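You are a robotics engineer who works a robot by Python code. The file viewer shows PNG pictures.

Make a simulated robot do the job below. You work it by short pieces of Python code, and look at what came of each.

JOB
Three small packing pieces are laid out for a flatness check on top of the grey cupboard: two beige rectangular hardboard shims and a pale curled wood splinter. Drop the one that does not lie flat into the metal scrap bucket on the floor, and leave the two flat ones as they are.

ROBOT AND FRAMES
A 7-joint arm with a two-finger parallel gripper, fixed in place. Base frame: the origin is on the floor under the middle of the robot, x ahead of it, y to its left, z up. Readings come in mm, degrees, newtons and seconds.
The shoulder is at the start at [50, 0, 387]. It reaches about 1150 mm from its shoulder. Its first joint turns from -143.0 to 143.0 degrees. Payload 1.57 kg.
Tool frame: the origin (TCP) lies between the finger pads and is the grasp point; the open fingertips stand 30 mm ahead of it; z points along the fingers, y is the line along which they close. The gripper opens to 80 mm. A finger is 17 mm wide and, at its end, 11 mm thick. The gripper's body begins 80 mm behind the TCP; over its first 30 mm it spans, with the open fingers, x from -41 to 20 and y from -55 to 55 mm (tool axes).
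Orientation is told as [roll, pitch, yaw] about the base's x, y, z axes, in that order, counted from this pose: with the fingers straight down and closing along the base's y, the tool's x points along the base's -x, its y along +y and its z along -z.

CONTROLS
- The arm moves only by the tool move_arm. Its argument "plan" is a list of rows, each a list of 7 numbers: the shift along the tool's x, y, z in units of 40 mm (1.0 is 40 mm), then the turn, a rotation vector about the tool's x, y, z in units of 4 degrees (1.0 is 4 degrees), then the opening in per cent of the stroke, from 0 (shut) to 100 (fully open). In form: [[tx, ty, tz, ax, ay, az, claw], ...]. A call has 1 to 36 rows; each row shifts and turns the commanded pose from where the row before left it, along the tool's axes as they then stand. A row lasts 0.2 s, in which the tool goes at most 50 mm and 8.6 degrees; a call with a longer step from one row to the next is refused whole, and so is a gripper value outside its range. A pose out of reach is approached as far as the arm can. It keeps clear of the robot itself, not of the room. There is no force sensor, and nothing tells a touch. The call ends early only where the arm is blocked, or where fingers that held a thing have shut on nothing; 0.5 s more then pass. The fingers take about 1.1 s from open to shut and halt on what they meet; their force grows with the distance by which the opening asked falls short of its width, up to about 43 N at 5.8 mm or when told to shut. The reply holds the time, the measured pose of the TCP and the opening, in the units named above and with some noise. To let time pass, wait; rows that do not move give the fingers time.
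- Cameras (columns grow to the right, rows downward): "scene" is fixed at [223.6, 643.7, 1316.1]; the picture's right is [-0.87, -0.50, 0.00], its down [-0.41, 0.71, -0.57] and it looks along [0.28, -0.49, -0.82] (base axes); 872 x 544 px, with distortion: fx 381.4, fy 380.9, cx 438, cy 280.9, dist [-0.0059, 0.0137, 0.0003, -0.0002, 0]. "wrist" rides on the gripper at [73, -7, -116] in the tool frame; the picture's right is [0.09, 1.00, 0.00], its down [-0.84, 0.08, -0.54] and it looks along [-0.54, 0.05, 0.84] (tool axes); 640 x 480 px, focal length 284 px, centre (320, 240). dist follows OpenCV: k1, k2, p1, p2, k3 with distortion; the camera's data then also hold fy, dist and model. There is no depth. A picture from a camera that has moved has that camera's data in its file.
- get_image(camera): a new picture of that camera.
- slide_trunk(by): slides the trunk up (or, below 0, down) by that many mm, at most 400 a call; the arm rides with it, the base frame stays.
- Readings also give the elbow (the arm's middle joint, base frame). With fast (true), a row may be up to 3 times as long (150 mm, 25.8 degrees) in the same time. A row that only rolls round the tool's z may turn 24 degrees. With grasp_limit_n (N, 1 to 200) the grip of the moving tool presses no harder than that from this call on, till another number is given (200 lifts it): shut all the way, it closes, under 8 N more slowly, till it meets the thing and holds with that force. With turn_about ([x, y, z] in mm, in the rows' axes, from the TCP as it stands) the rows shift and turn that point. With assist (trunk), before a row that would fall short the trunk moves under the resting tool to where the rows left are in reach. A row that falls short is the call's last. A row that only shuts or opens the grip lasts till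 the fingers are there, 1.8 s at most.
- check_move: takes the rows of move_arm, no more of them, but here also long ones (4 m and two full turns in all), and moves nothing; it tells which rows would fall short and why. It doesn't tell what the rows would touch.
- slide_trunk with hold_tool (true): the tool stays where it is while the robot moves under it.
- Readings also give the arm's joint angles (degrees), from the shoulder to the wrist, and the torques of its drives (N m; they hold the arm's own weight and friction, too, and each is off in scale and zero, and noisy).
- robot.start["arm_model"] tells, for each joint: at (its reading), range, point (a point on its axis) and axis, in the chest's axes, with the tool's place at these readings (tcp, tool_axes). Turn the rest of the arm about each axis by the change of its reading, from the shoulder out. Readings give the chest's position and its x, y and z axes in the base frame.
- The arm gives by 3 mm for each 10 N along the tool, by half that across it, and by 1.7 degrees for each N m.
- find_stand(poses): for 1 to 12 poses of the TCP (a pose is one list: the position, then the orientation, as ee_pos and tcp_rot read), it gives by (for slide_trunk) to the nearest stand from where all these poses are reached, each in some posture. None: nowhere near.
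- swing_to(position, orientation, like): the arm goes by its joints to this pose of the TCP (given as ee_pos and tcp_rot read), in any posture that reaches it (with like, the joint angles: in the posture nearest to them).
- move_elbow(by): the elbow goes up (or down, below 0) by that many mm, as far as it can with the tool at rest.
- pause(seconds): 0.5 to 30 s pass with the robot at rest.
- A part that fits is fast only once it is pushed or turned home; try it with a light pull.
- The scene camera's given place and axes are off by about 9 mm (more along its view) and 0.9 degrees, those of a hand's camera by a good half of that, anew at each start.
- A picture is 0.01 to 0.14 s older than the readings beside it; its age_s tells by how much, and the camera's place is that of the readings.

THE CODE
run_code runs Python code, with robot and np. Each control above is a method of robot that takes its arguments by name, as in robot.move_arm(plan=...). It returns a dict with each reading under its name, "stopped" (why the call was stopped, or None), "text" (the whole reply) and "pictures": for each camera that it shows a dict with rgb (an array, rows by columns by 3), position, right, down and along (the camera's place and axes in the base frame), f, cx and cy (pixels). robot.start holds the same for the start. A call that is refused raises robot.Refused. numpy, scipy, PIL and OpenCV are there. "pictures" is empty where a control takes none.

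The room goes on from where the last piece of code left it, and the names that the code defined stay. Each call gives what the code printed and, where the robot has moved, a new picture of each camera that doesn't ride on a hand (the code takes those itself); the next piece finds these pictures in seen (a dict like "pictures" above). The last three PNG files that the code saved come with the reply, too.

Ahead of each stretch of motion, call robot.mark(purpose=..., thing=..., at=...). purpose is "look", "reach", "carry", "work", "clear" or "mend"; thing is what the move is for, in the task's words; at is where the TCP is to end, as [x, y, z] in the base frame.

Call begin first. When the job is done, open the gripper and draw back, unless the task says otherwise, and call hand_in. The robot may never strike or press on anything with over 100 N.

Request:
begin()

```text
The code runs in /workdir/runs/start0.
t: 0.0
ee_pos: [395.4, -25.5, 736.4]
tcp_rot: [0.0, 0.0, 0.0]
finger_gap: 79.9
joint angles: [-1.6, -1.0, 3.1, 19.3, -6.5, 35.2, 0.2]
joint torques: [0.73, -6.0, -1.47, -2.47, 0.12, 0.0, -0.06]
elbow: [156.9, -27.9, 998.0]
trunk travel left (down, up): [-107.0, 103.0]
chest position: [0.7, 1.0, 472.2]
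chest axes: [[1.0, 0.0, -0.0005], [0.0, 1.0, -0.0008], [0.0005, 0.0008, 1.0]]
at 0 s; pictures: scene
```

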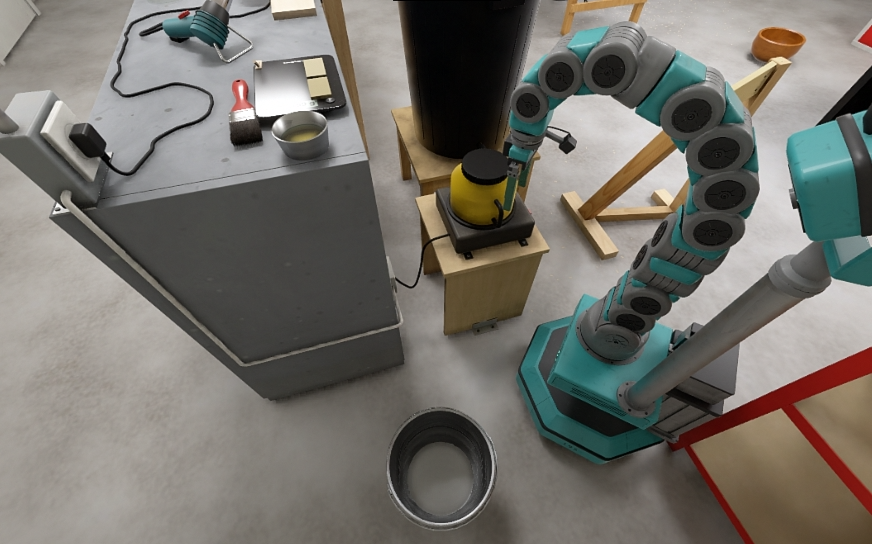

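```python
from PIL import Image
import cv2
print(robot.start.keys())
print(robot.start['arm_model'])
p=robot.start['pictures']['scene']
print({k:v for k,v in p.items() if k!='rgb'})
im=Image.fromarray(p['rgb'])
im.crop((220,30,380,170)).resize((1280,1120),Image.BICUBIC).save('a.png')
r=robot.get_image(camera='wrist')
print(r['text'])
w=r['pictures']['wrist']
print({k:v for k,v in w.items() if k!='rgb'})
Image.fromarray(w['rgb']).save('w.png')
im.resize((1744,1088),Image.BICUBIC).save('s.png')
```

```text
dict_keys(['stopped', 'text', 't', 'ee_pos', 'tcp_rot', 'finger_gap', 'joint angles', 'joint torques', 'elbow', 'trunk travel left (down, up)', 'chest position', 'chest axes', 'pictures', 'arm_model'])
{'at': [-1.6, -1.04, 3.13, 19.34, -6.49, 35.23, 0.18], 'range': [[-141.0, 141.0], [-24.0, 37.0], [-36.0, 36.0], [-17.0, 37.0], [-164.0, 164.0], [-39.0, 39.0], [-172.0, 172.0]], 'point': [[49.8, -0.3, -84.7], [45.8, -0.6, 144.2], [38.0, -4.9, 287.8], [155.5, -27.4, 527.3], [224.8, -27.2, 546.8], [395.0, -26.6, 481.1], [395.0, -26.5, 421.1]], 'axis': [[0.0005, 0.0008, -1.0], [-0.0837, 2.9988, 0.0024], [1.9962, 0.0556, 0.11], [-0.1349, 3.9735, 0.4392], [0.9627, 0.0028, 0.2706], [-0.0095, 3.0, 0.0029], [0.0004, 0.001, -1.0]], 'slides': [False, False, False, False, False, False, False], 'tcp': [395.1, -26.4, 266.1], 'tool_axes': [[-1.0, 0.0, -0.0004], [0.0, 1.0, 0.001], [0.0004, 0.001, -1.0]]}
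{'position': array([ 223.6,  643.7, 1316.1]), 'right': array([-0.8679, -0.4968,  0.    ]), 'down': array([-0.409 ,  0.7144, -0.5677]), 'along': array([ 0.2821, -0.4927, -0.8232]), 'f': 381.4, 'cx': 438.0, 'cy': 280.9, 'fy': 380.9, 'dist': array([-0.0059,  0.0137,  0.0003, -0.0002,  0.    ]), 'model': 'radial', 'age_s': 0.116}
taken
{'position': array([322.5, -32.2, 851.7]), 'right': array([-9.210e-02,  9.958e-01, -8.000e-04]), 'down': array([0.8368, 0.0778, 0.542 ]), 'along': array([ 0.5398,  0.0493, -0.8404]), 'f': 284.2, 'cx': 320.0, 'cy': 240.0, 'age_s': 0.1}
at 0 s; pictures: a.png, w.png, s.png
```

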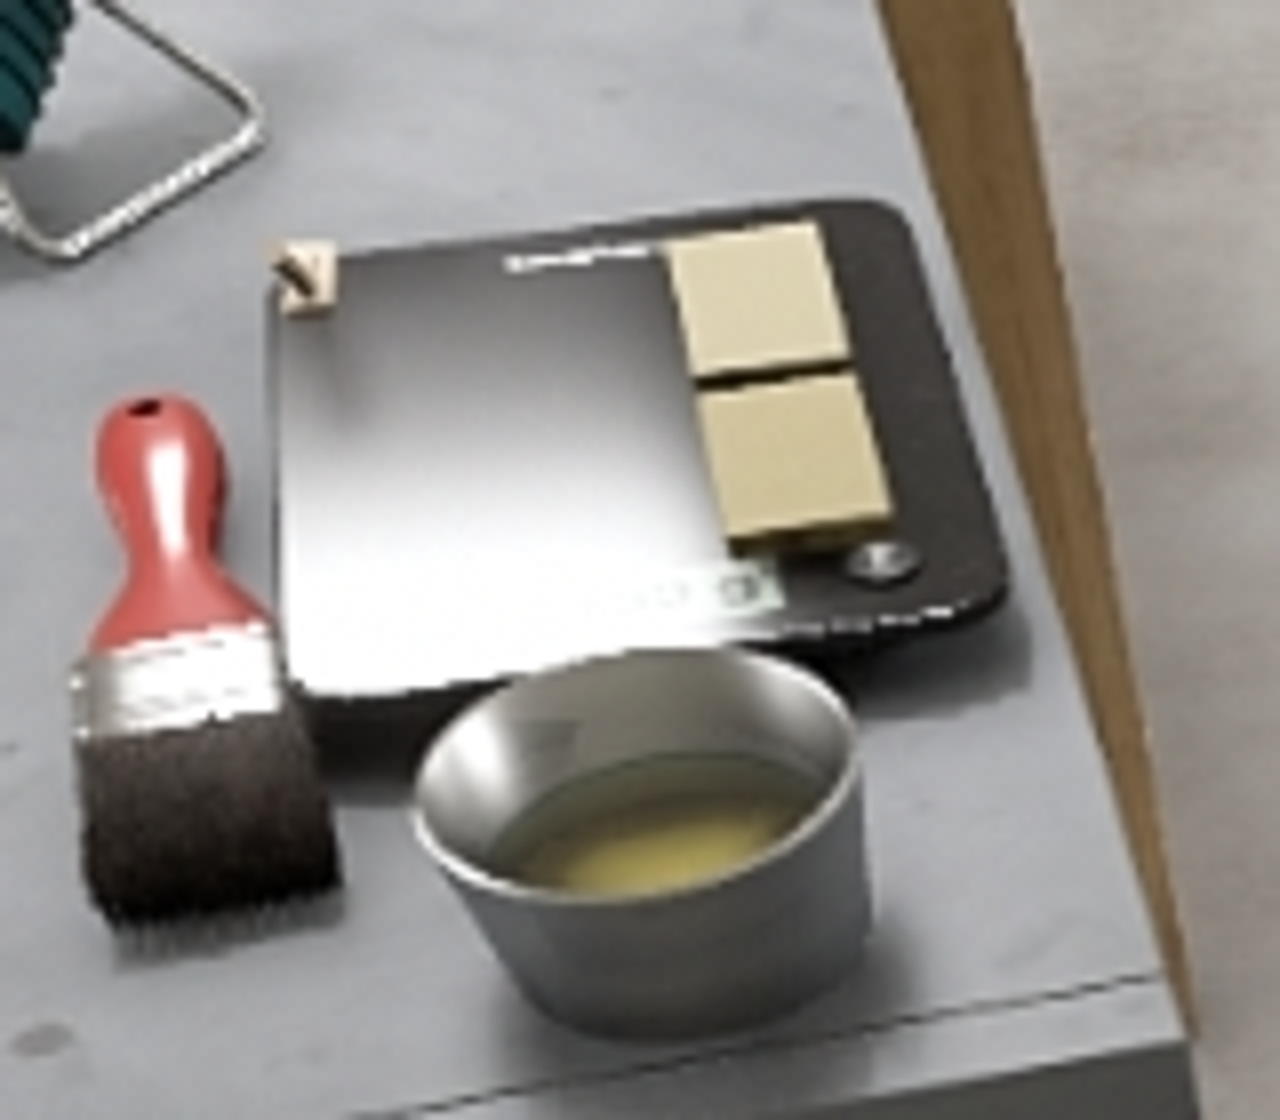

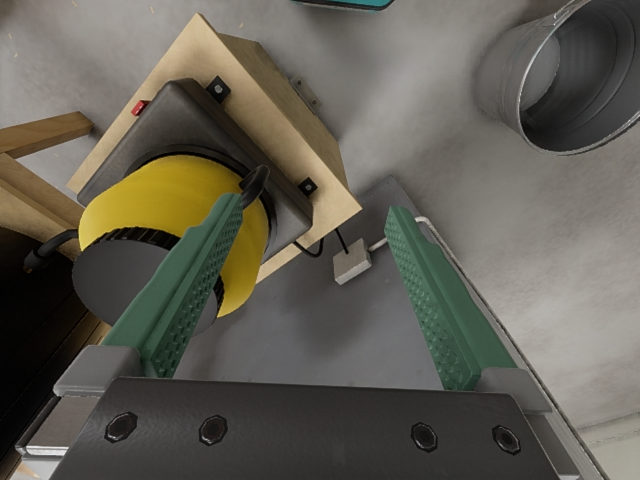

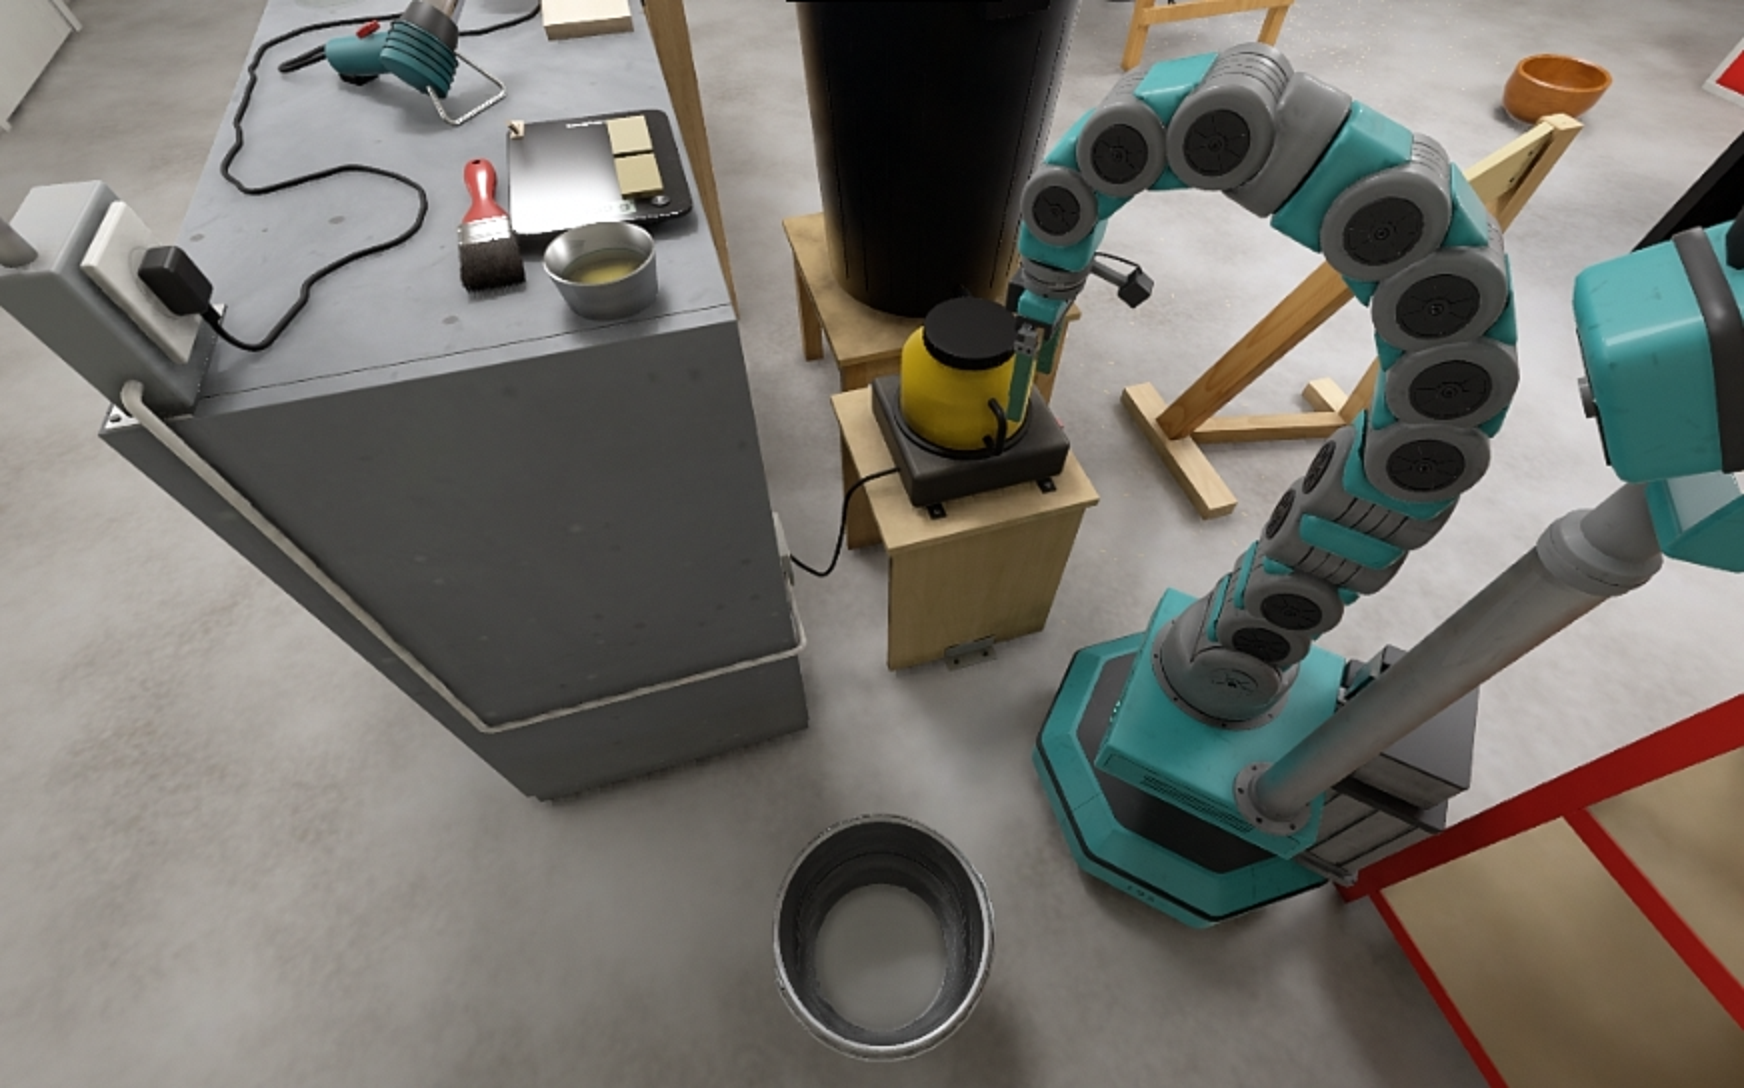

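```python
def ray(p,u,v):
    K=np.array([[p['f'],0,p['cx']],[0,p.get('fy',p['f']),p['cy']],[0,0,1]])
    d=p.get('dist',np.zeros(5))
    x,y=cv2.undistortPoints(np.array([[[u,v]]],float),K,np.array(d,float))[0,0]
    r=np.array(p['along'])+x*np.array(p['right'])+y*np.array(p['down'])
    return np.array(p['position'],float),r/np.linalg.norm(r)
def onz(p,u,v,z):
    o,r=ray(p,u,v); return o+r*(z-o[2])/r[2]
def proj(p,X):
    d=np.array(X,float)-p['position']; z=d@p['along']; x=d@p['right']/z; y=d@p['down']/z
    if 'dist' in p:
        k1,k2,p1,p2,k3=p['dist']; r2=x*x+y*y; s=1+k1*r2+k2*r2*r2+k3*r2**3
        x,y=x*s+2*p1*x*y+p2*(r2+2*x*x), y*s+p1*(r2+2*y*y)+2*p2*x*y
    return np.array([p['cx']+p['f']*x,p['cy']+p.get('fy',p['f'])*y])
def tri(rs):
    A=np.zeros((3,3));b=np.zeros(3)
    for o,r in rs:
        M=np.eye(3)-np.outer(r,r);A+=M;b+=M@o
    X=np.linalg.solve(A,b)
    return X,[np.linalg.norm(np.cross(X-o,r)) for o,r in rs]
np.set_printoptions(precision=1,suppress=True)
S=p; W0=w
b1=onz(S,403.5,362.5,0); b2=onz(S,268,400,0)
print(b1,b2)
print(tri([ray(S,368.5,159),(b1,np.array([0,0,1.]))]))
print(tri([ray(S,50,217),(b2,np.array([0,0,1.]))]))
print('wrist corner',onz(W0,393,175,0))
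for z in (850,880,900,920,950):
    print(z,'spl',onz(S,258,65,z),'corner',onz(S,368.5,159,z),'corner2',onz(S,50,217,z), 'far',onz(S,321,0,z))
for z in (200,250,280,300):
    pts=np.array([onz(S,u,v,z) for u,v in [(386.5,467),(497,465),(440,407),(443,530)]])
    print(z,pts.mean(0),np.linalg.norm(pts[0]-pts[1]),np.linalg.norm(pts[2]-pts[3]))
    c=pts.mean(0)
    print([np.linalg.norm(onz(W0,u,v,z)-c).round(1) for u,v in [(518,110),(560,154),(535,60),(620,135),(580,5)]])
print(onz(S,441,479,5))
```

```text
[603.9 233.2   0. ] [935.2 580.7   0. ]
(array([601.5, 231.1, 894.5]), [np.float64(3.157019153768331), np.float64(3.1570191537683208)])
(array([935.2, 580. , 892.9]), [np.float64(0.7234850584002968), np.float64(0.7234850583998088)])
wrist corner [609.3 221.5   0. ]
850 spl [1081.4   27.4  850. ] corner [638.8 185.2 850. ] corner2 [1007.2  572.7  850. ] far [1200.7 -353.7  850. ]
880 spl [1026.2   67.   880. ] corner [612.1 214.7 880. ] corner2 [956.8 577.3 880. ] far [1137.8 -289.5  880. ]
900 spl [989.4  93.5 900. ] corner [594.3 234.4 900. ] corner2 [923.2 580.3 900. ] far [1095.9 -246.7  900. ]
920 spl [952.6 119.9 920. ] corner [576.4 254.  920. ] corner2 [889.5 583.4 920. ] far [1053.9 -203.9  920. ]
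950 spl [897.4 159.6 950. ] corner [549.7 283.6 950. ] corner2 [839.1 588.  950. ] far [ 991.  -139.7  950. ]
200 [301.4 488.3 200. ] 294.36913972041935 298.1140436945449
[np.float64(123.7), np.float64(161.8), np.float64(106.6), np.float64(182.9), np.float64(119.4)]
250 [298.  495.3 250. ] 281.18173985838104 284.75887642931133
[np.float64(156.2), np.float64(149.8), np.float64(144.9), np.float64(136.9), np.float64(139.0)]
280 [295.9 499.5 280. ] 273.269299941158 276.7457760701711
[np.float64(177.1), np.float64(150.5), np.float64(168.0), np.float64(114.8), np.float64(155.5)]
300 [294.5 502.3 300. ] 267.9943399963427 271.40370916407767
[np.float64(191.3), np.float64(154.3), np.float64(183.5), np.float64(104.2), np.float64(167.8)]
[296.8 497.1   5. ]
at 0 s; pictures: none, as the robot has not moved
```

```python
from scipy.spatial.transform import Rotation as Rot, Slerp
R0=np.diag([-1.,1,-1])
def RfromE(e): return Rot.from_euler('xyz',e,degrees=True).as_matrix()@R0
def EfromR(R): return Rot.from_matrix(R@R0.T).as_euler('xyz',degrees=True)
def ori(az,tilt,spin):
    return Rot.from_euler('z',az,degrees=True).as_matrix()@Rot.from_euler('y',-tilt,degrees=True).as_matrix()@R0@Rot.from_euler('z',spin,degrees=True).as_matrix()
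for tilt in (0,15,25,30,35,40,45,50,60):
    for spin in (0,90,170):
        e=EfromR(ori(7,tilt,spin))
        r=robot.find_stand(poses=[[945,115,935]+list(map(float,e))])
        print(tilt,spin,r['text'][:200])
ims=[robot.get_image(camera='scene')['pictures']['scene']['rgb'].astype(float) for i in range(8)]
av=np.mean(ims,0).astype(np.uint8); SAV=av
Image.fromarray(av).crop((240,48,280,88)).resize((1000,1000),Image.LANCZOS).save('a.png')
```

```text
0 0 by: None
0 90 by: None
0 170 by: None
15 0 by: None
15 90 by: None
15 170 by: None
25 0 by: None
25 90 by: None
25 170 by: None
30 0 by: None
30 90 by: None
30 170 by: None
35 0 by: None
35 90 by: None
35 170 by: None
40 0 by: None
40 90 by: None
40 170 by: None
45 0 by: None
45 90 by: None
45 170 by: None
50 0 by: None
50 90 by: None
50 170 by: None
60 0 by: None
60 90 by: None
60 170 by: None
at 0 s; pictures: scene, a.png
```

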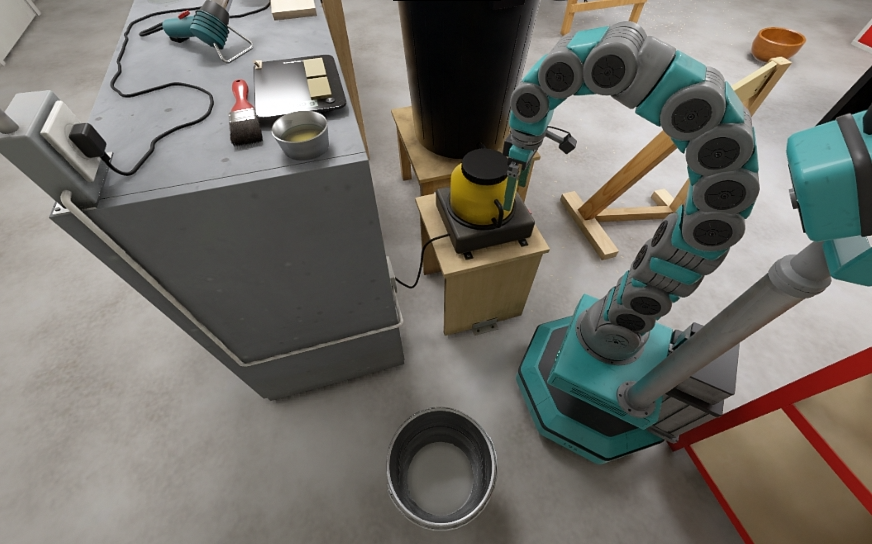

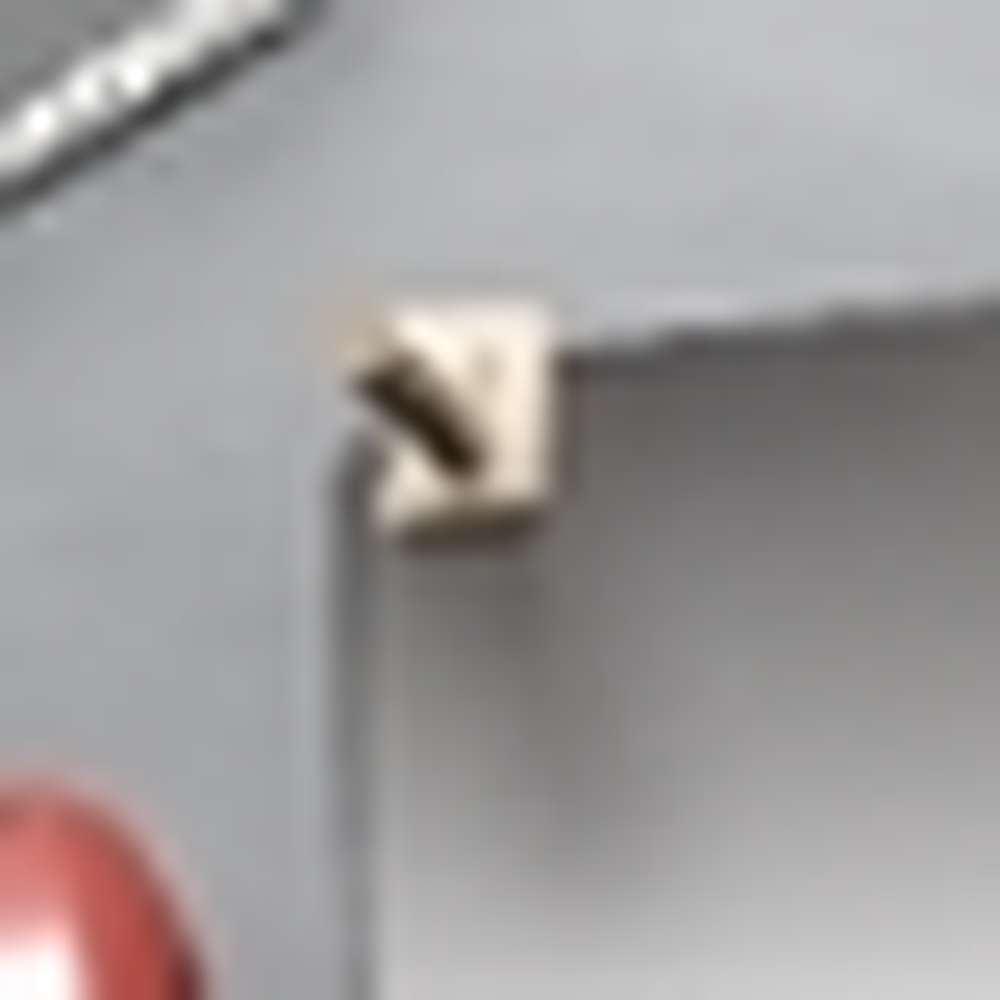

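```python
import time
t0=time.time()
def fs(pos,R):
    e=EfromR(R)
    r=robot.find_stand(poses=[list(map(float,pos))+list(map(float,e))])
    return r.get('by')
print(robot.find_stand(poses=[[395,-25,736,0,0,0]]))
for tilt in (30,45,55,60,65,70,75,80,90):
    out=[]
    for rr in (750,800,850,900,925,950,975,1000):
        a=np.radians(7.3)
        pos=[50+(rr-50)*np.cos(a),(rr-50)*np.sin(a),935]
        out.append((rr,fs(pos,ori(7.3,tilt,0))))
    print(tilt,out,time.time()-t0)
```

```text
{'stopped': None, 'text': 'by: 0.0', 'by': 0.0, 'pictures': {}}
30 [(750, None), (800, None), (850, None), (900, None), (925, None), (950, None), (975, None), (1000, None)] 0.4652376174926758
45 [(750, 100.0), (800, 100.0), (850, None), (900, None), (925, None), (950, None), (975, None), (1000, None)] 0.9240021705627441
55 [(750, 100.0), (800, 100.0), (850, 100.0), (900, None), (925, None), (950, None), (975, None), (1000, None)] 1.4109981060028076
60 [(750, 100.0), (800, 100.0), (850, 100.0), (900, 100.0), (925, None), (950, None), (975, None), (1000, None)] 1.8453502655029297
65 [(750, 100.0), (800, 100.0), (850, 100.0), (900, 100.0), (925, 100.0), (950, None), (975, None), (1000, None)] 2.21431303024292
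70 [(750, 100.0), (800, 100.0), (850, 100.0), (900, 100.0), (925, 100.0), (950, 100.0), (975, None), (1000, None)] 2.5344207286834717
75 [(750, 100.0), (800, 100.0), (850, 100.0), (900, 100.0), (925, 100.0), (950, 100.0), (975, None), (1000, None)] 2.8478217124938965
80 [(750, 100.0), (800, 100.0), (850, 100.0), (900, 100.0), (925, 100.0), (950, 100.0), (975, 100.0), (1000, None)] 3.2208263874053955
code4:14: UserWarning: Gimbal lock detected. Setting third angle to zero since it is not possible to uniquely determine all angles.
  out.append((rr,fs(pos,ori(7.3,tilt,0))))
90 [(750, 0.0), (800, 100.0), (850, 100.0), (900, 100.0), (925, 100.0), (950, 100.0), (975, 100.0), (1000, 100.0)] 3.5642035007476807
at 0 s; pictures: scene
```

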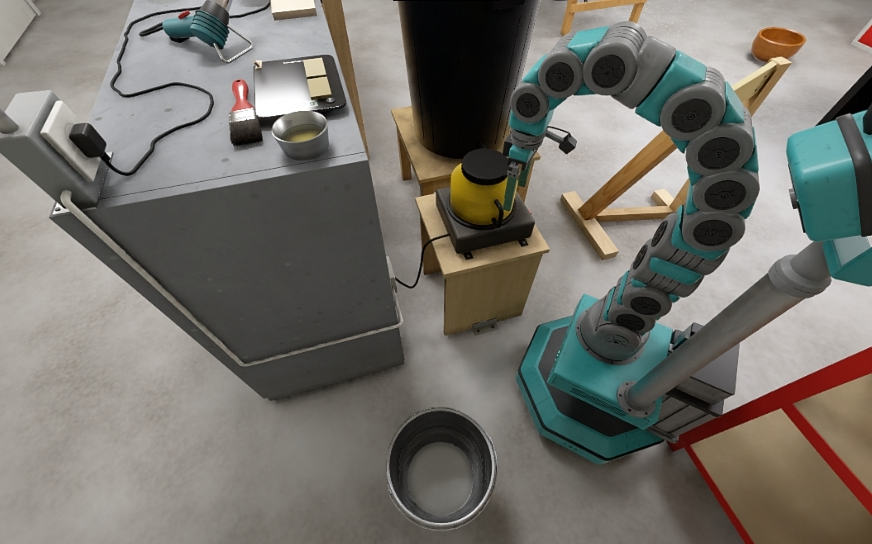

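```python
import warnings; warnings.filterwarnings('ignore')
from scipy.optimize import least_squares
AM=robot.start['arm_model']
def fk(q,chest=np.array([0.7,1.0,572.2])):
    R=np.eye(3);t=np.zeros(3);pts=[]
    for i in range(7):
        pt=np.array(AM['point'][i]);ax=np.array(AM['axis'][i])
        pts.append(R@pt+t+chest)
        Ri=Rot.from_rotvec(ax*np.radians(q[i]-AM['at'][i])).as_matrix()
        t=R@(pt-Ri@pt)+t;R=R@Ri
    return R@np.array(AM['tcp'])+t+chest,R@np.array(AM['tool_axes']).T,np.array(pts)
lo,hi=np.array(AM['range']).T
def ik(P,R,q0,chest=np.array([0.7,1.0,572.2])):
    def f(q):
        p,r,_=fk(q,chest)
        return np.r_[p-P,Rot.from_matrix(r@R.T).as_rotvec()*300,(q-q0)*0.003]
    s=least_squares(f,np.clip(q0,lo+.01,hi-.01),bounds=(lo,hi))
    return s.x,np.linalg.norm(s.fun[:6])
def c8(x,y): return 220+x/8-0.5,30+y/8-0.5
for n,(x,y),z in [('scale fl',(268,262),915),('scale fr',(900,192),915),('scale nr',(1020,610),915),('scale nl',(280,705),915),
  ('shimA',(668,243),921),('shimA',(815,222),921),('shimA',(850,357),921),('shimA',(695,378),921),
  ('shimB',(697,395),921),('shimB',(853,372),921),('shimB',(892,513),921),('shimB',(727,540),921),('cup',(637,775),940),('brush end',(150,405),905),('stand',(65,255),897),('stand',(255,130),897),('spl',(308,280),920)]:
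    print(n,onz(S,*c8(x,y),z))
print('jar lid',tri([ray(S,485,165),ray(W0,140,285)]))
for az in (-10,0,7,15,25,35):
  for sg in (1,-1):
    q,e=ik(np.array([925,113,938.]),ori(az,69,180),np.array([-7,18,0,2,0,15,sg*170.]))
    print(az,sg,q,round(e,1), fs([925,113,938.],ori(az,69,180)))
print(fk(q)[2])
```

```text
scale fl [979.2 110.1 915. ]
scale fr [859.5  -3.6 915. ]
scale nr [707.2 141.9 915. ]
scale nl [829.  256.2 915. ]
shimA [885.1  58.3 921. ]
shimA [859.1  30.2 921. ]
shimA [806.7  80.  921. ]
shimA [833.6 107.3 921. ]
shimB [827.8 113.3 921. ]
shimB [801.4  85.3 921. ]
shimB [751.7 131.7 921. ]
shimB [778.  160.3 921. ]
cup [708.6 261.8 940. ]
brush end [970.1 165.9 905. ]
stand [1063.9  111.5  897. ]
stand [1072.5   32.   897. ]
spl [954.1 118.4 920. ]
jar lid (array([ 558.5, -214.9,  600.2]), [np.float64(6.629504140174653), np.float64(6.629504140174848)])
-10 1 [-29.9  16.3  11.6  -3.4 -16.2  21.  172. ] 124.1 None
-10 -1 [ -11.7   16.5   -2.4   -1.6  -21.5   21.5 -160.7] 104.0 None
0 1 [-21.4  16.2   8.   -2.3  -7.1  20.7 172. ] 103.8 100.0
0 -1 [ -10.1   16.4   -0.7   -1.9   -9.8   21.  -171.8] 96.0 100.0
7 1 [-14.6  16.2   5.   -1.9  -0.   20.7 172. ] 96.2 100.0
7 -1 [  -3.4   16.3   -3.7   -1.8   -2.6   20.7 -172. ] 96.2 100.0
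15 1 [ -7.7  16.4   2.1  -1.9   8.5  21.  170.8] 96.1 100.0
15 -1 [   4.3   16.2   -7.2   -2.2    5.6   20.7 -172. ] 105.0 100.0
25 1 [ -6.2  16.5   3.8  -1.6  20.   21.6 159.7] 104.2 None
25 -1 [  12.8   16.4  -10.8   -3.3   14.7   21.  -172. ] 126.0 None
35 1 [ -4.8  16.6   5.3  -1.2  30.3  22.4 149.5] 117.7 None
35 -1 [  19.3   16.7  -13.3   -4.6   22.2   21.4 -172. ] 154.0 None
[[ 50.5   0.7 487.5]
 [ 46.7   1.8 716.4]
 [149.4 -38.4 808.9]
 [414.1 -19.8 844. ]
 [454.7  -1.5 900.6]
 [619.4  61.  948.2]
 [674.7  80.3 935.4]]
at 0 s; pictures: scene
```

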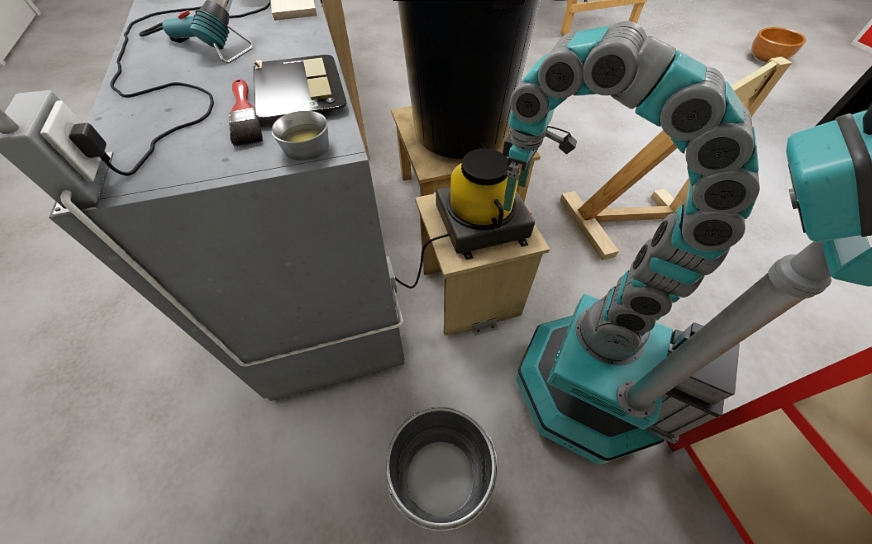

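```python
def rows(P,R,poses,grip):
    out=[]
    if np.isscalar(grip): grip=[grip]*len(poses)
    for (p,r),g in zip(poses,grip):
        out.append([float(x) for x in np.r_[R.T@(p-P)/40,np.degrees(Rot.from_matrix(R.T@r).as_rotvec())/4,g]])
        P,R=p,r
    return out
def mx(pl):
    a=np.array(pl); return np.linalg.norm(a[:,:3],axis=1).max()*40,np.linalg.norm(a[:,3:6],axis=1).max()*4
def trap(n,k=3):
    v=np.ones(n); 
    for i in range(min(k,n//2)): v[i]=v[-1-i]=(i+1)/(k+1)
    return np.cumsum(v)/v.sum()
PRE=np.array([835,87,995.])
print(fs(PRE,ori(15,69,180)))
robot.mark(purpose='reach',thing='pale curled wood splinter',at=PRE.tolist())
st=robot.slide_trunk(by=100)
print(st['text'])
P=np.array(st['ee_pos']);R=RfromE(st['tcp_rot'])
C=np.array([560,15,1005.])
poses=[((1-s)**2*P+2*s*(1-s)*C+s*s*PRE, ori(15*s,69*(1-(1-s)**1.6),180*s)) for s in trap(28)]
pl=rows(P,R,poses,70)
print(mx(pl))
print(robot.check_move(plan=pl)['text'])
```

```text
100.0
t: 1.8
ee_pos: [396.4, -25.0, 837.7]
tcp_rot: [-0.1, 0.1, 0.0]
finger_gap: 79.9
joint angles: [-1.7, -1.0, 3.2, 19.3, -6.6, 35.3, 0.2]
joint torques: [0.5, -6.89, -1.45, -1.88, 0.02, 0.04, -0.07]
elbow: [155.5, -28.9, 1100.0]
trunk travel left (down, up): [-207.0, 3.0]
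chest position: [0.9, 1.4, 570.6]
chest axes: [[1.0, 0.0, -0.0005], [0.0, 1.0, -0.0008], [0.0005, 0.0008, 1.0]]
(np.float64(22.002507958866808), np.float64(7.827868296696763))
every row is in reach
at 2 s; pictures: scene
```

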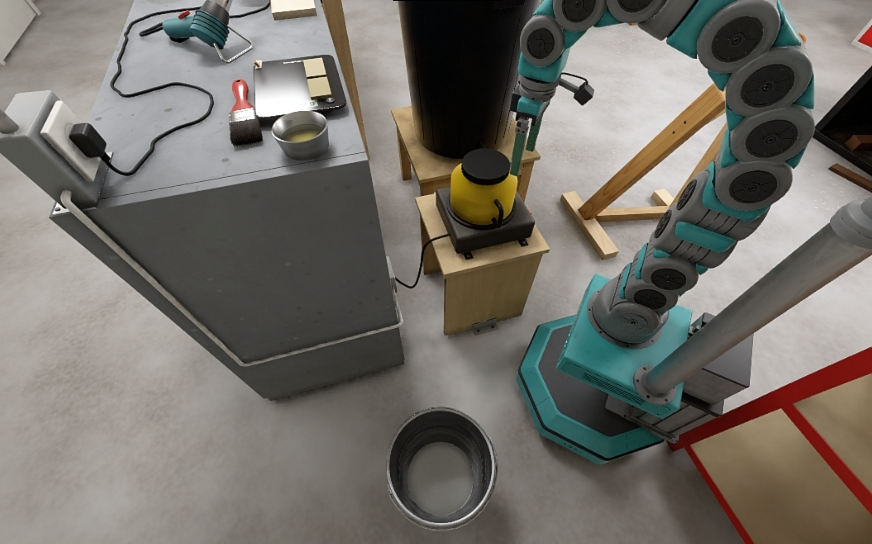

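```python
st=robot.move_arm(plan=pl)
print(st['text'])
Pc,Rc=poses[-1]
def grab(cam,n=4):
    ps=[robot.get_image(camera=cam)['pictures'][cam] for i in range(n)]
    o=dict(ps[-1]); o['rgb']=np.mean([q['rgb'].astype(float) for q in ps],0).round().astype(np.uint8)
    for k in ('position','right','down','along'): o[k]=np.mean([q[k] for q in ps],0)
    return o
W1=grab('wrist');S1=grab('scene')
print({k:np.round(v,3).tolist() for k,v in W1.items() if k!='rgb'})
Image.fromarray(W1['rgb']).resize((1280,960),Image.BICUBIC).save('w.png')
print(proj(W1,[954,118,920]))
```

```text
t: 8.5
ee_pos: [833.8, 85.3, 997.1]
tcp_rot: [0.2, 69.2, -164.8]
finger_gap: 56.0
joint angles: [18.2, 10.6, -10.4, 8.1, 37.8, 15.2, 161.5]
joint torques: [0.29, -12.38, 4.54, -4.19, 0.62, -0.58, -0.07]
elbow: [372.4, 12.5, 1017.8]
joints allow a turn about the tool's z of: [10.0, -360.0]
trunk travel left (down, up): [-207.0, 3.0]
chest position: [1.4, 1.4, 570.7]
chest axes: [[1.0, 0.0, -0.0022], [0.0, 1.0, -0.001], [0.0022, 0.001, 1.0]]
{'position': [751.4, 70.3, 1105.7], 'right': [0.287, -0.954, 0.088], 'down': [-0.757, -0.283, -0.589], 'along': [0.587, 0.102, -0.803], 'f': 284.2, 'cx': 320.0, 'cy': 240.0, 'age_s': 0.124}
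[316.1 180.1]
at 8 s; pictures: scene, w.png
```

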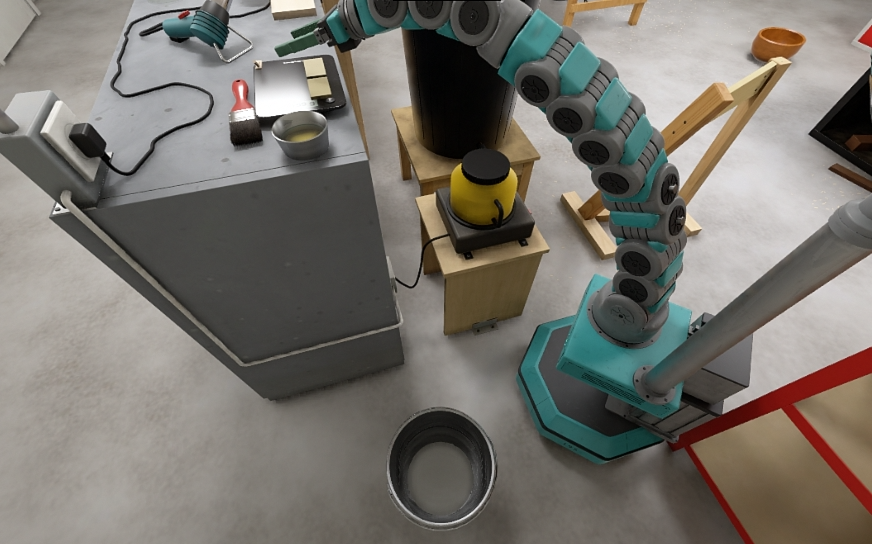

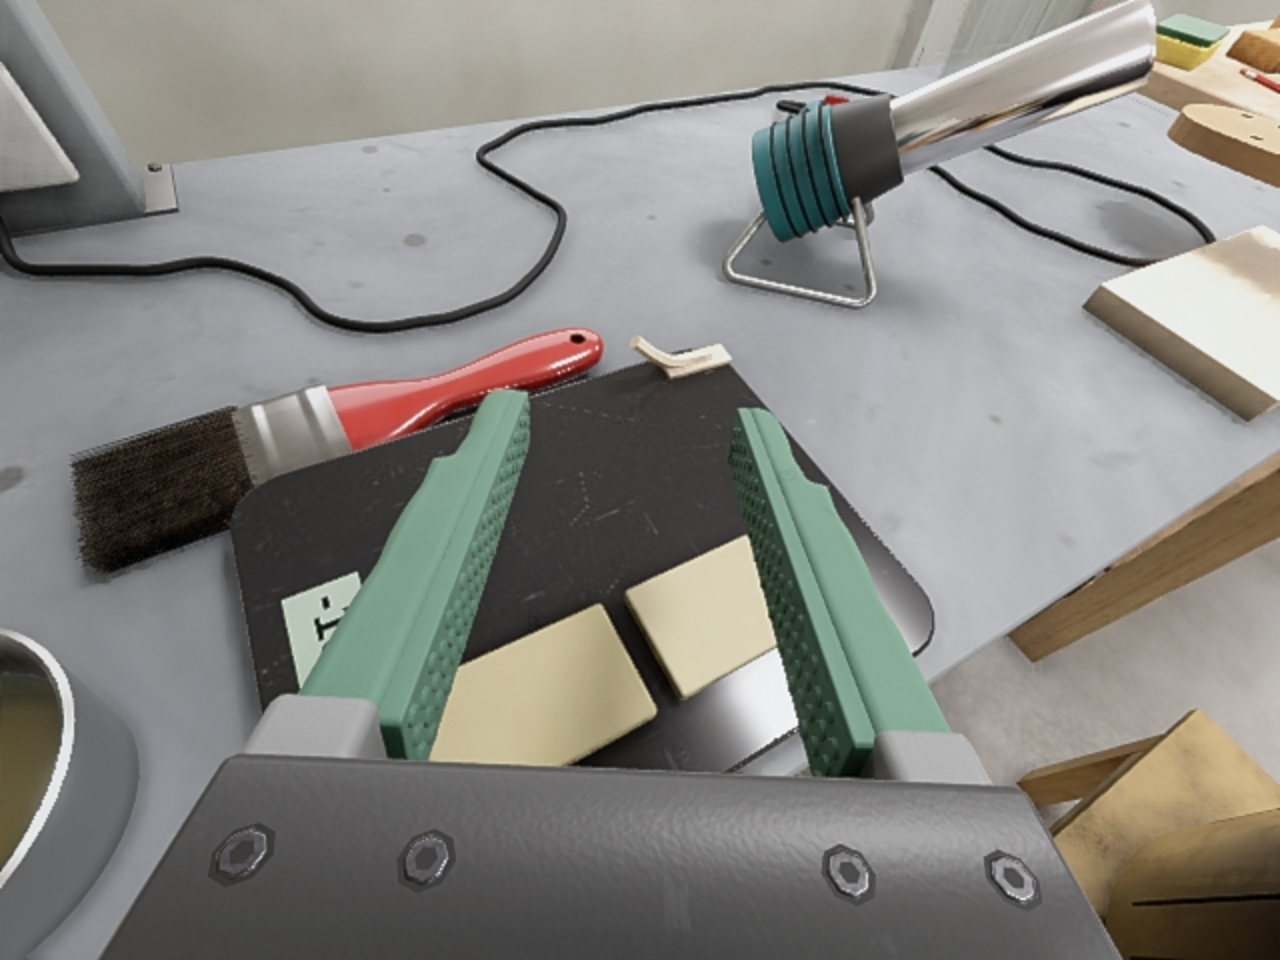

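```python
def crop(p,box,k,name):
    Image.fromarray(p['rgb']).crop(box).resize(((box[2]-box[0])*k,(box[3]-box[1])*k),Image.BICUBIC).save(name)
crop(W1,(300,150,380,210),16,'a.png')
crop(W1,(220,140,480,400),5,'b.png')
crop(S1,(220,10,360,130),10,'c.png')
```

```text
at 8 s; pictures: a.png, b.png, c.png
```

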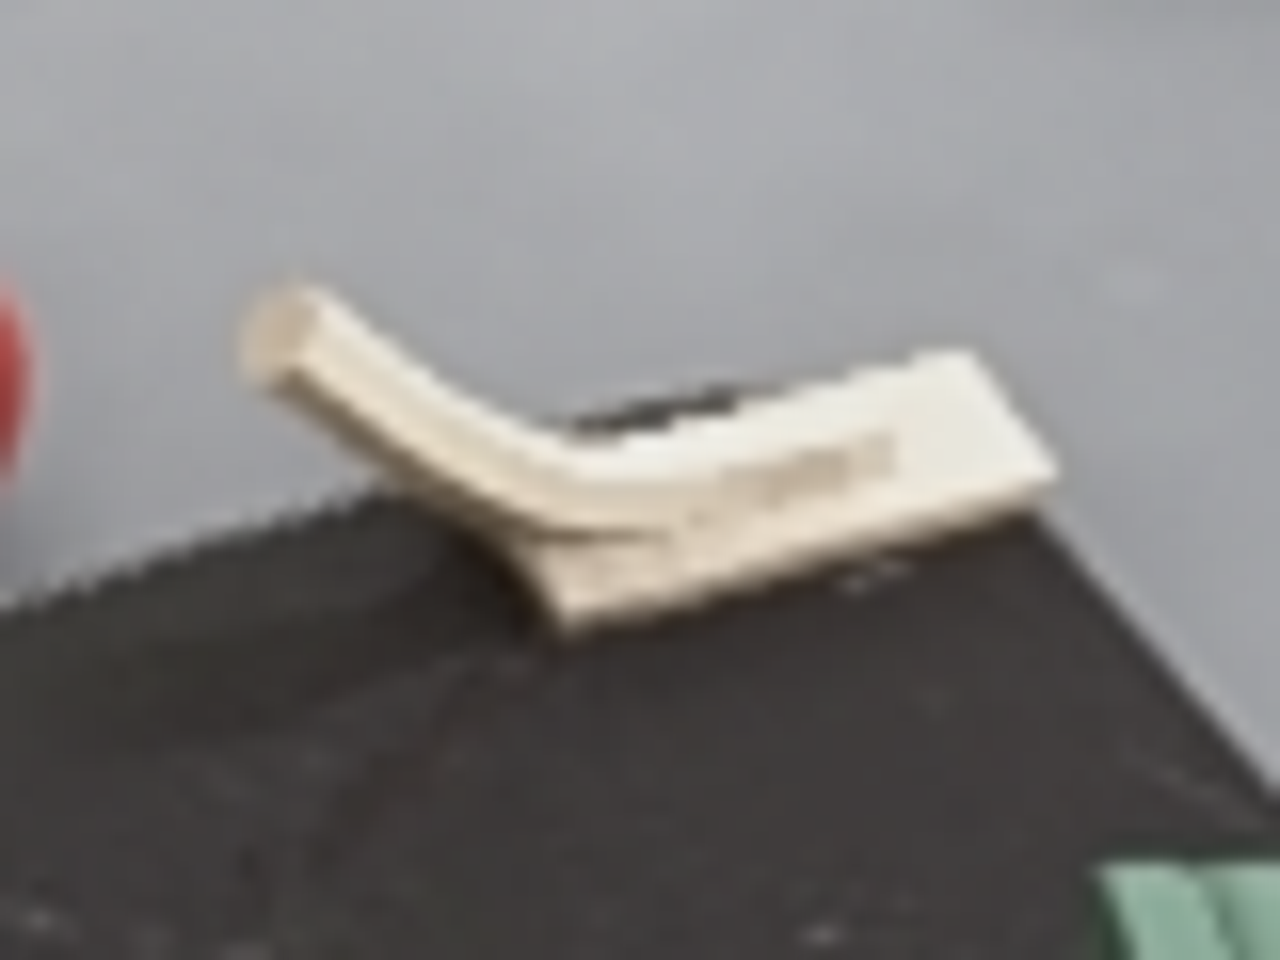

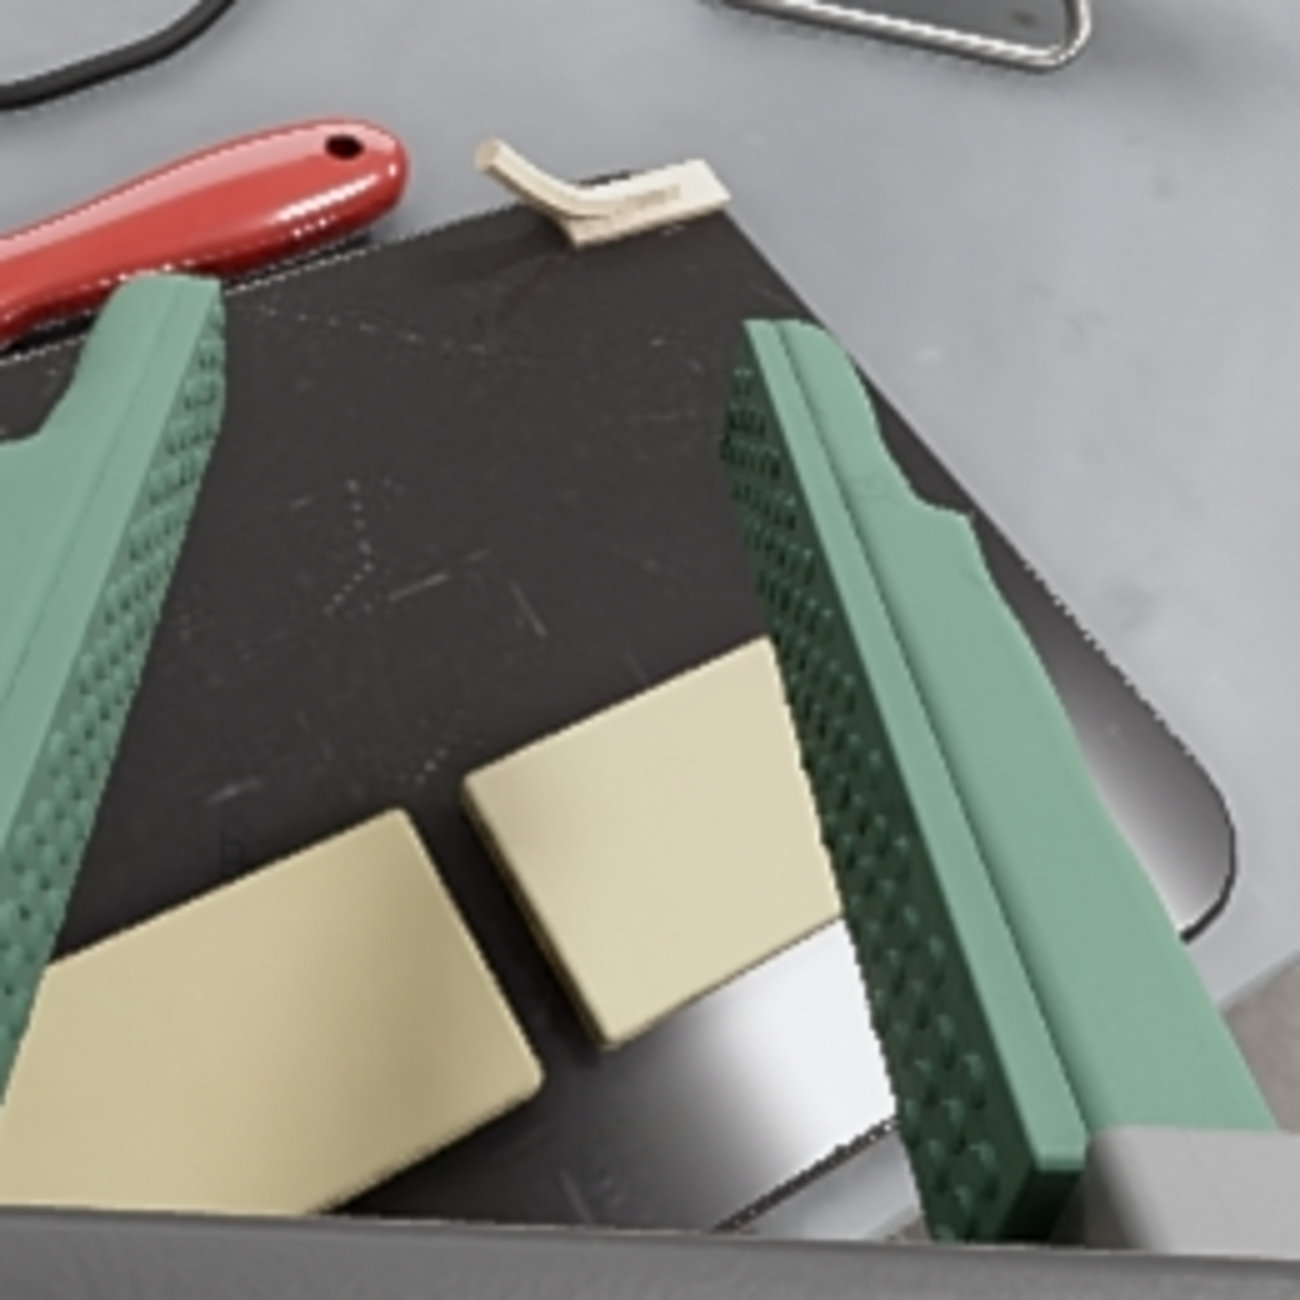

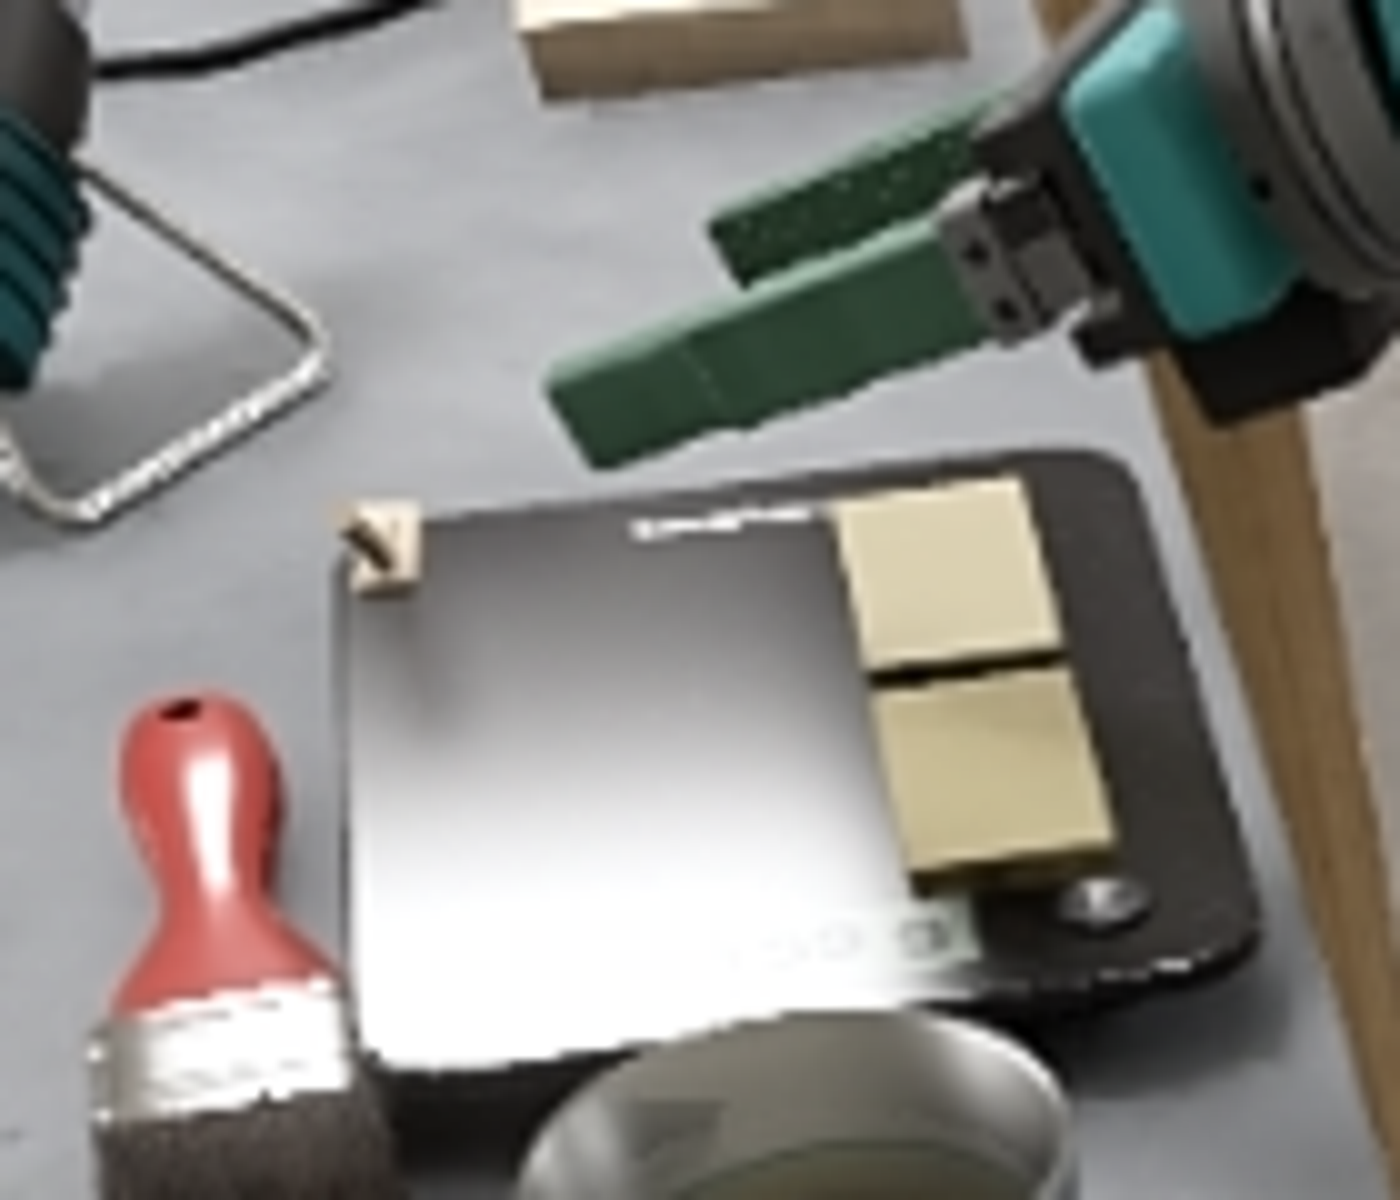

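```python
def cc(box,k): return lambda x,y:(box[0]+x/k-0.5,box[1]+y/k-0.5)
a=cc((300,150),16);b=cc((220,140),5);c=cc((220,10),10);d=cc((240,48),25);h=cc((0,0),2)
M={'tip':(a(278,332),d(355,335)),
'base_nl':(a(562,622),d(550,492)),
'base_nr':(a(1060,470),d(555,305)),
'base_fr':(a(968,345),d(400,310)),
'A1':(b(463,778),c(868,670)),
'A2':(b(768,634),c(832,492)),
'A3':(b(607,1046),c(1064,648)),
'B1':(b(402,806),c(871,692)),
'B2':(b(546,1082),c(1068,667)),
'hole':(b(343,146),c(180,710)),
'stand1':(b(1062,68),c(328,368)),
'stand2':(h(727,275),c(85,520)),
'spot':(h(414,240),h(337,219)),
}
for k,(pw,ps) in M.items():
    X,e=tri([ray(W1,*pw),ray(S,*ps)]);print(k,X,np.round(e,1))
Pm=np.array(st['ee_pos']);Rm=RfromE(st['tcp_rot'])
for loc in ([8.5,28,30],[8.5,-28,30],[-8.5,28,30],[-8.5,-28,30],[8.5,-39,30],[-8.5,-39,30]):
    X=Pm+Rm@np.array(loc)
    print(loc,(proj(W1,X)+.5-[220,140])*5,(proj(S,X)+.5-[220,10])*10)
```

```text
tip [961.2 120.  925.9] [0.1 0.1]
base_nl [968.8 101.2 903.2] [0.8 0.8]
base_nr [997.8  73.3 900.7] [0.1 0.1]
base_fr [1007.2   81.9  901.4] [0.2 0.2]
A1 [848.4  88.8 908. ] [4.6 4.6]
A2 [885.3  50.5 917.8] [6.4 6.4]
A3 [818.1  59.7 908.3] [6.5 6.5]
B1 [840.9  96.1 908.7] [4.7 4.7]
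B2 [810.9  66.6 909.3] [6.7 6.7]
hole [985.1 158.3 896.8] [0. 0.]
stand1 [1119.9   -3.8  872.2] [0.6 0.6]
stand2 [1094.2   92.8  884.1] [2.6 2.6]
spot [1042.8  292.3  887.1] [1.7 1.7]
[8.5, 28, 30] [755.5 288.7] [749.6 137.4]
[8.5, -28, 30] [253.2 245.8] [609.2 267.5]
[-8.5, 28, 30] [728.5 420.3] [803.7 233.4]
[-8.5, -28, 30] [253.6 382.2] [668.1 365.3]
[8.5, -39, 30] [152.3 237.2] [580.2 294.4]
[-8.5, -39, 30] [158.3 374.5] [640.1 392.5]
at 8 s; pictures: none, as the robot has not moved
```

```python
crop(W0,(100,170,540,410),4,'a.png')
crop(W1,(100,170,540,410),4,'b.png')
S0=dict(S);S0['rgb']=SAV
crop(S0,(480,140,550,225),14,'c.png')
```

```text
at 8 s; pictures: a.png, b.png, c.png
```

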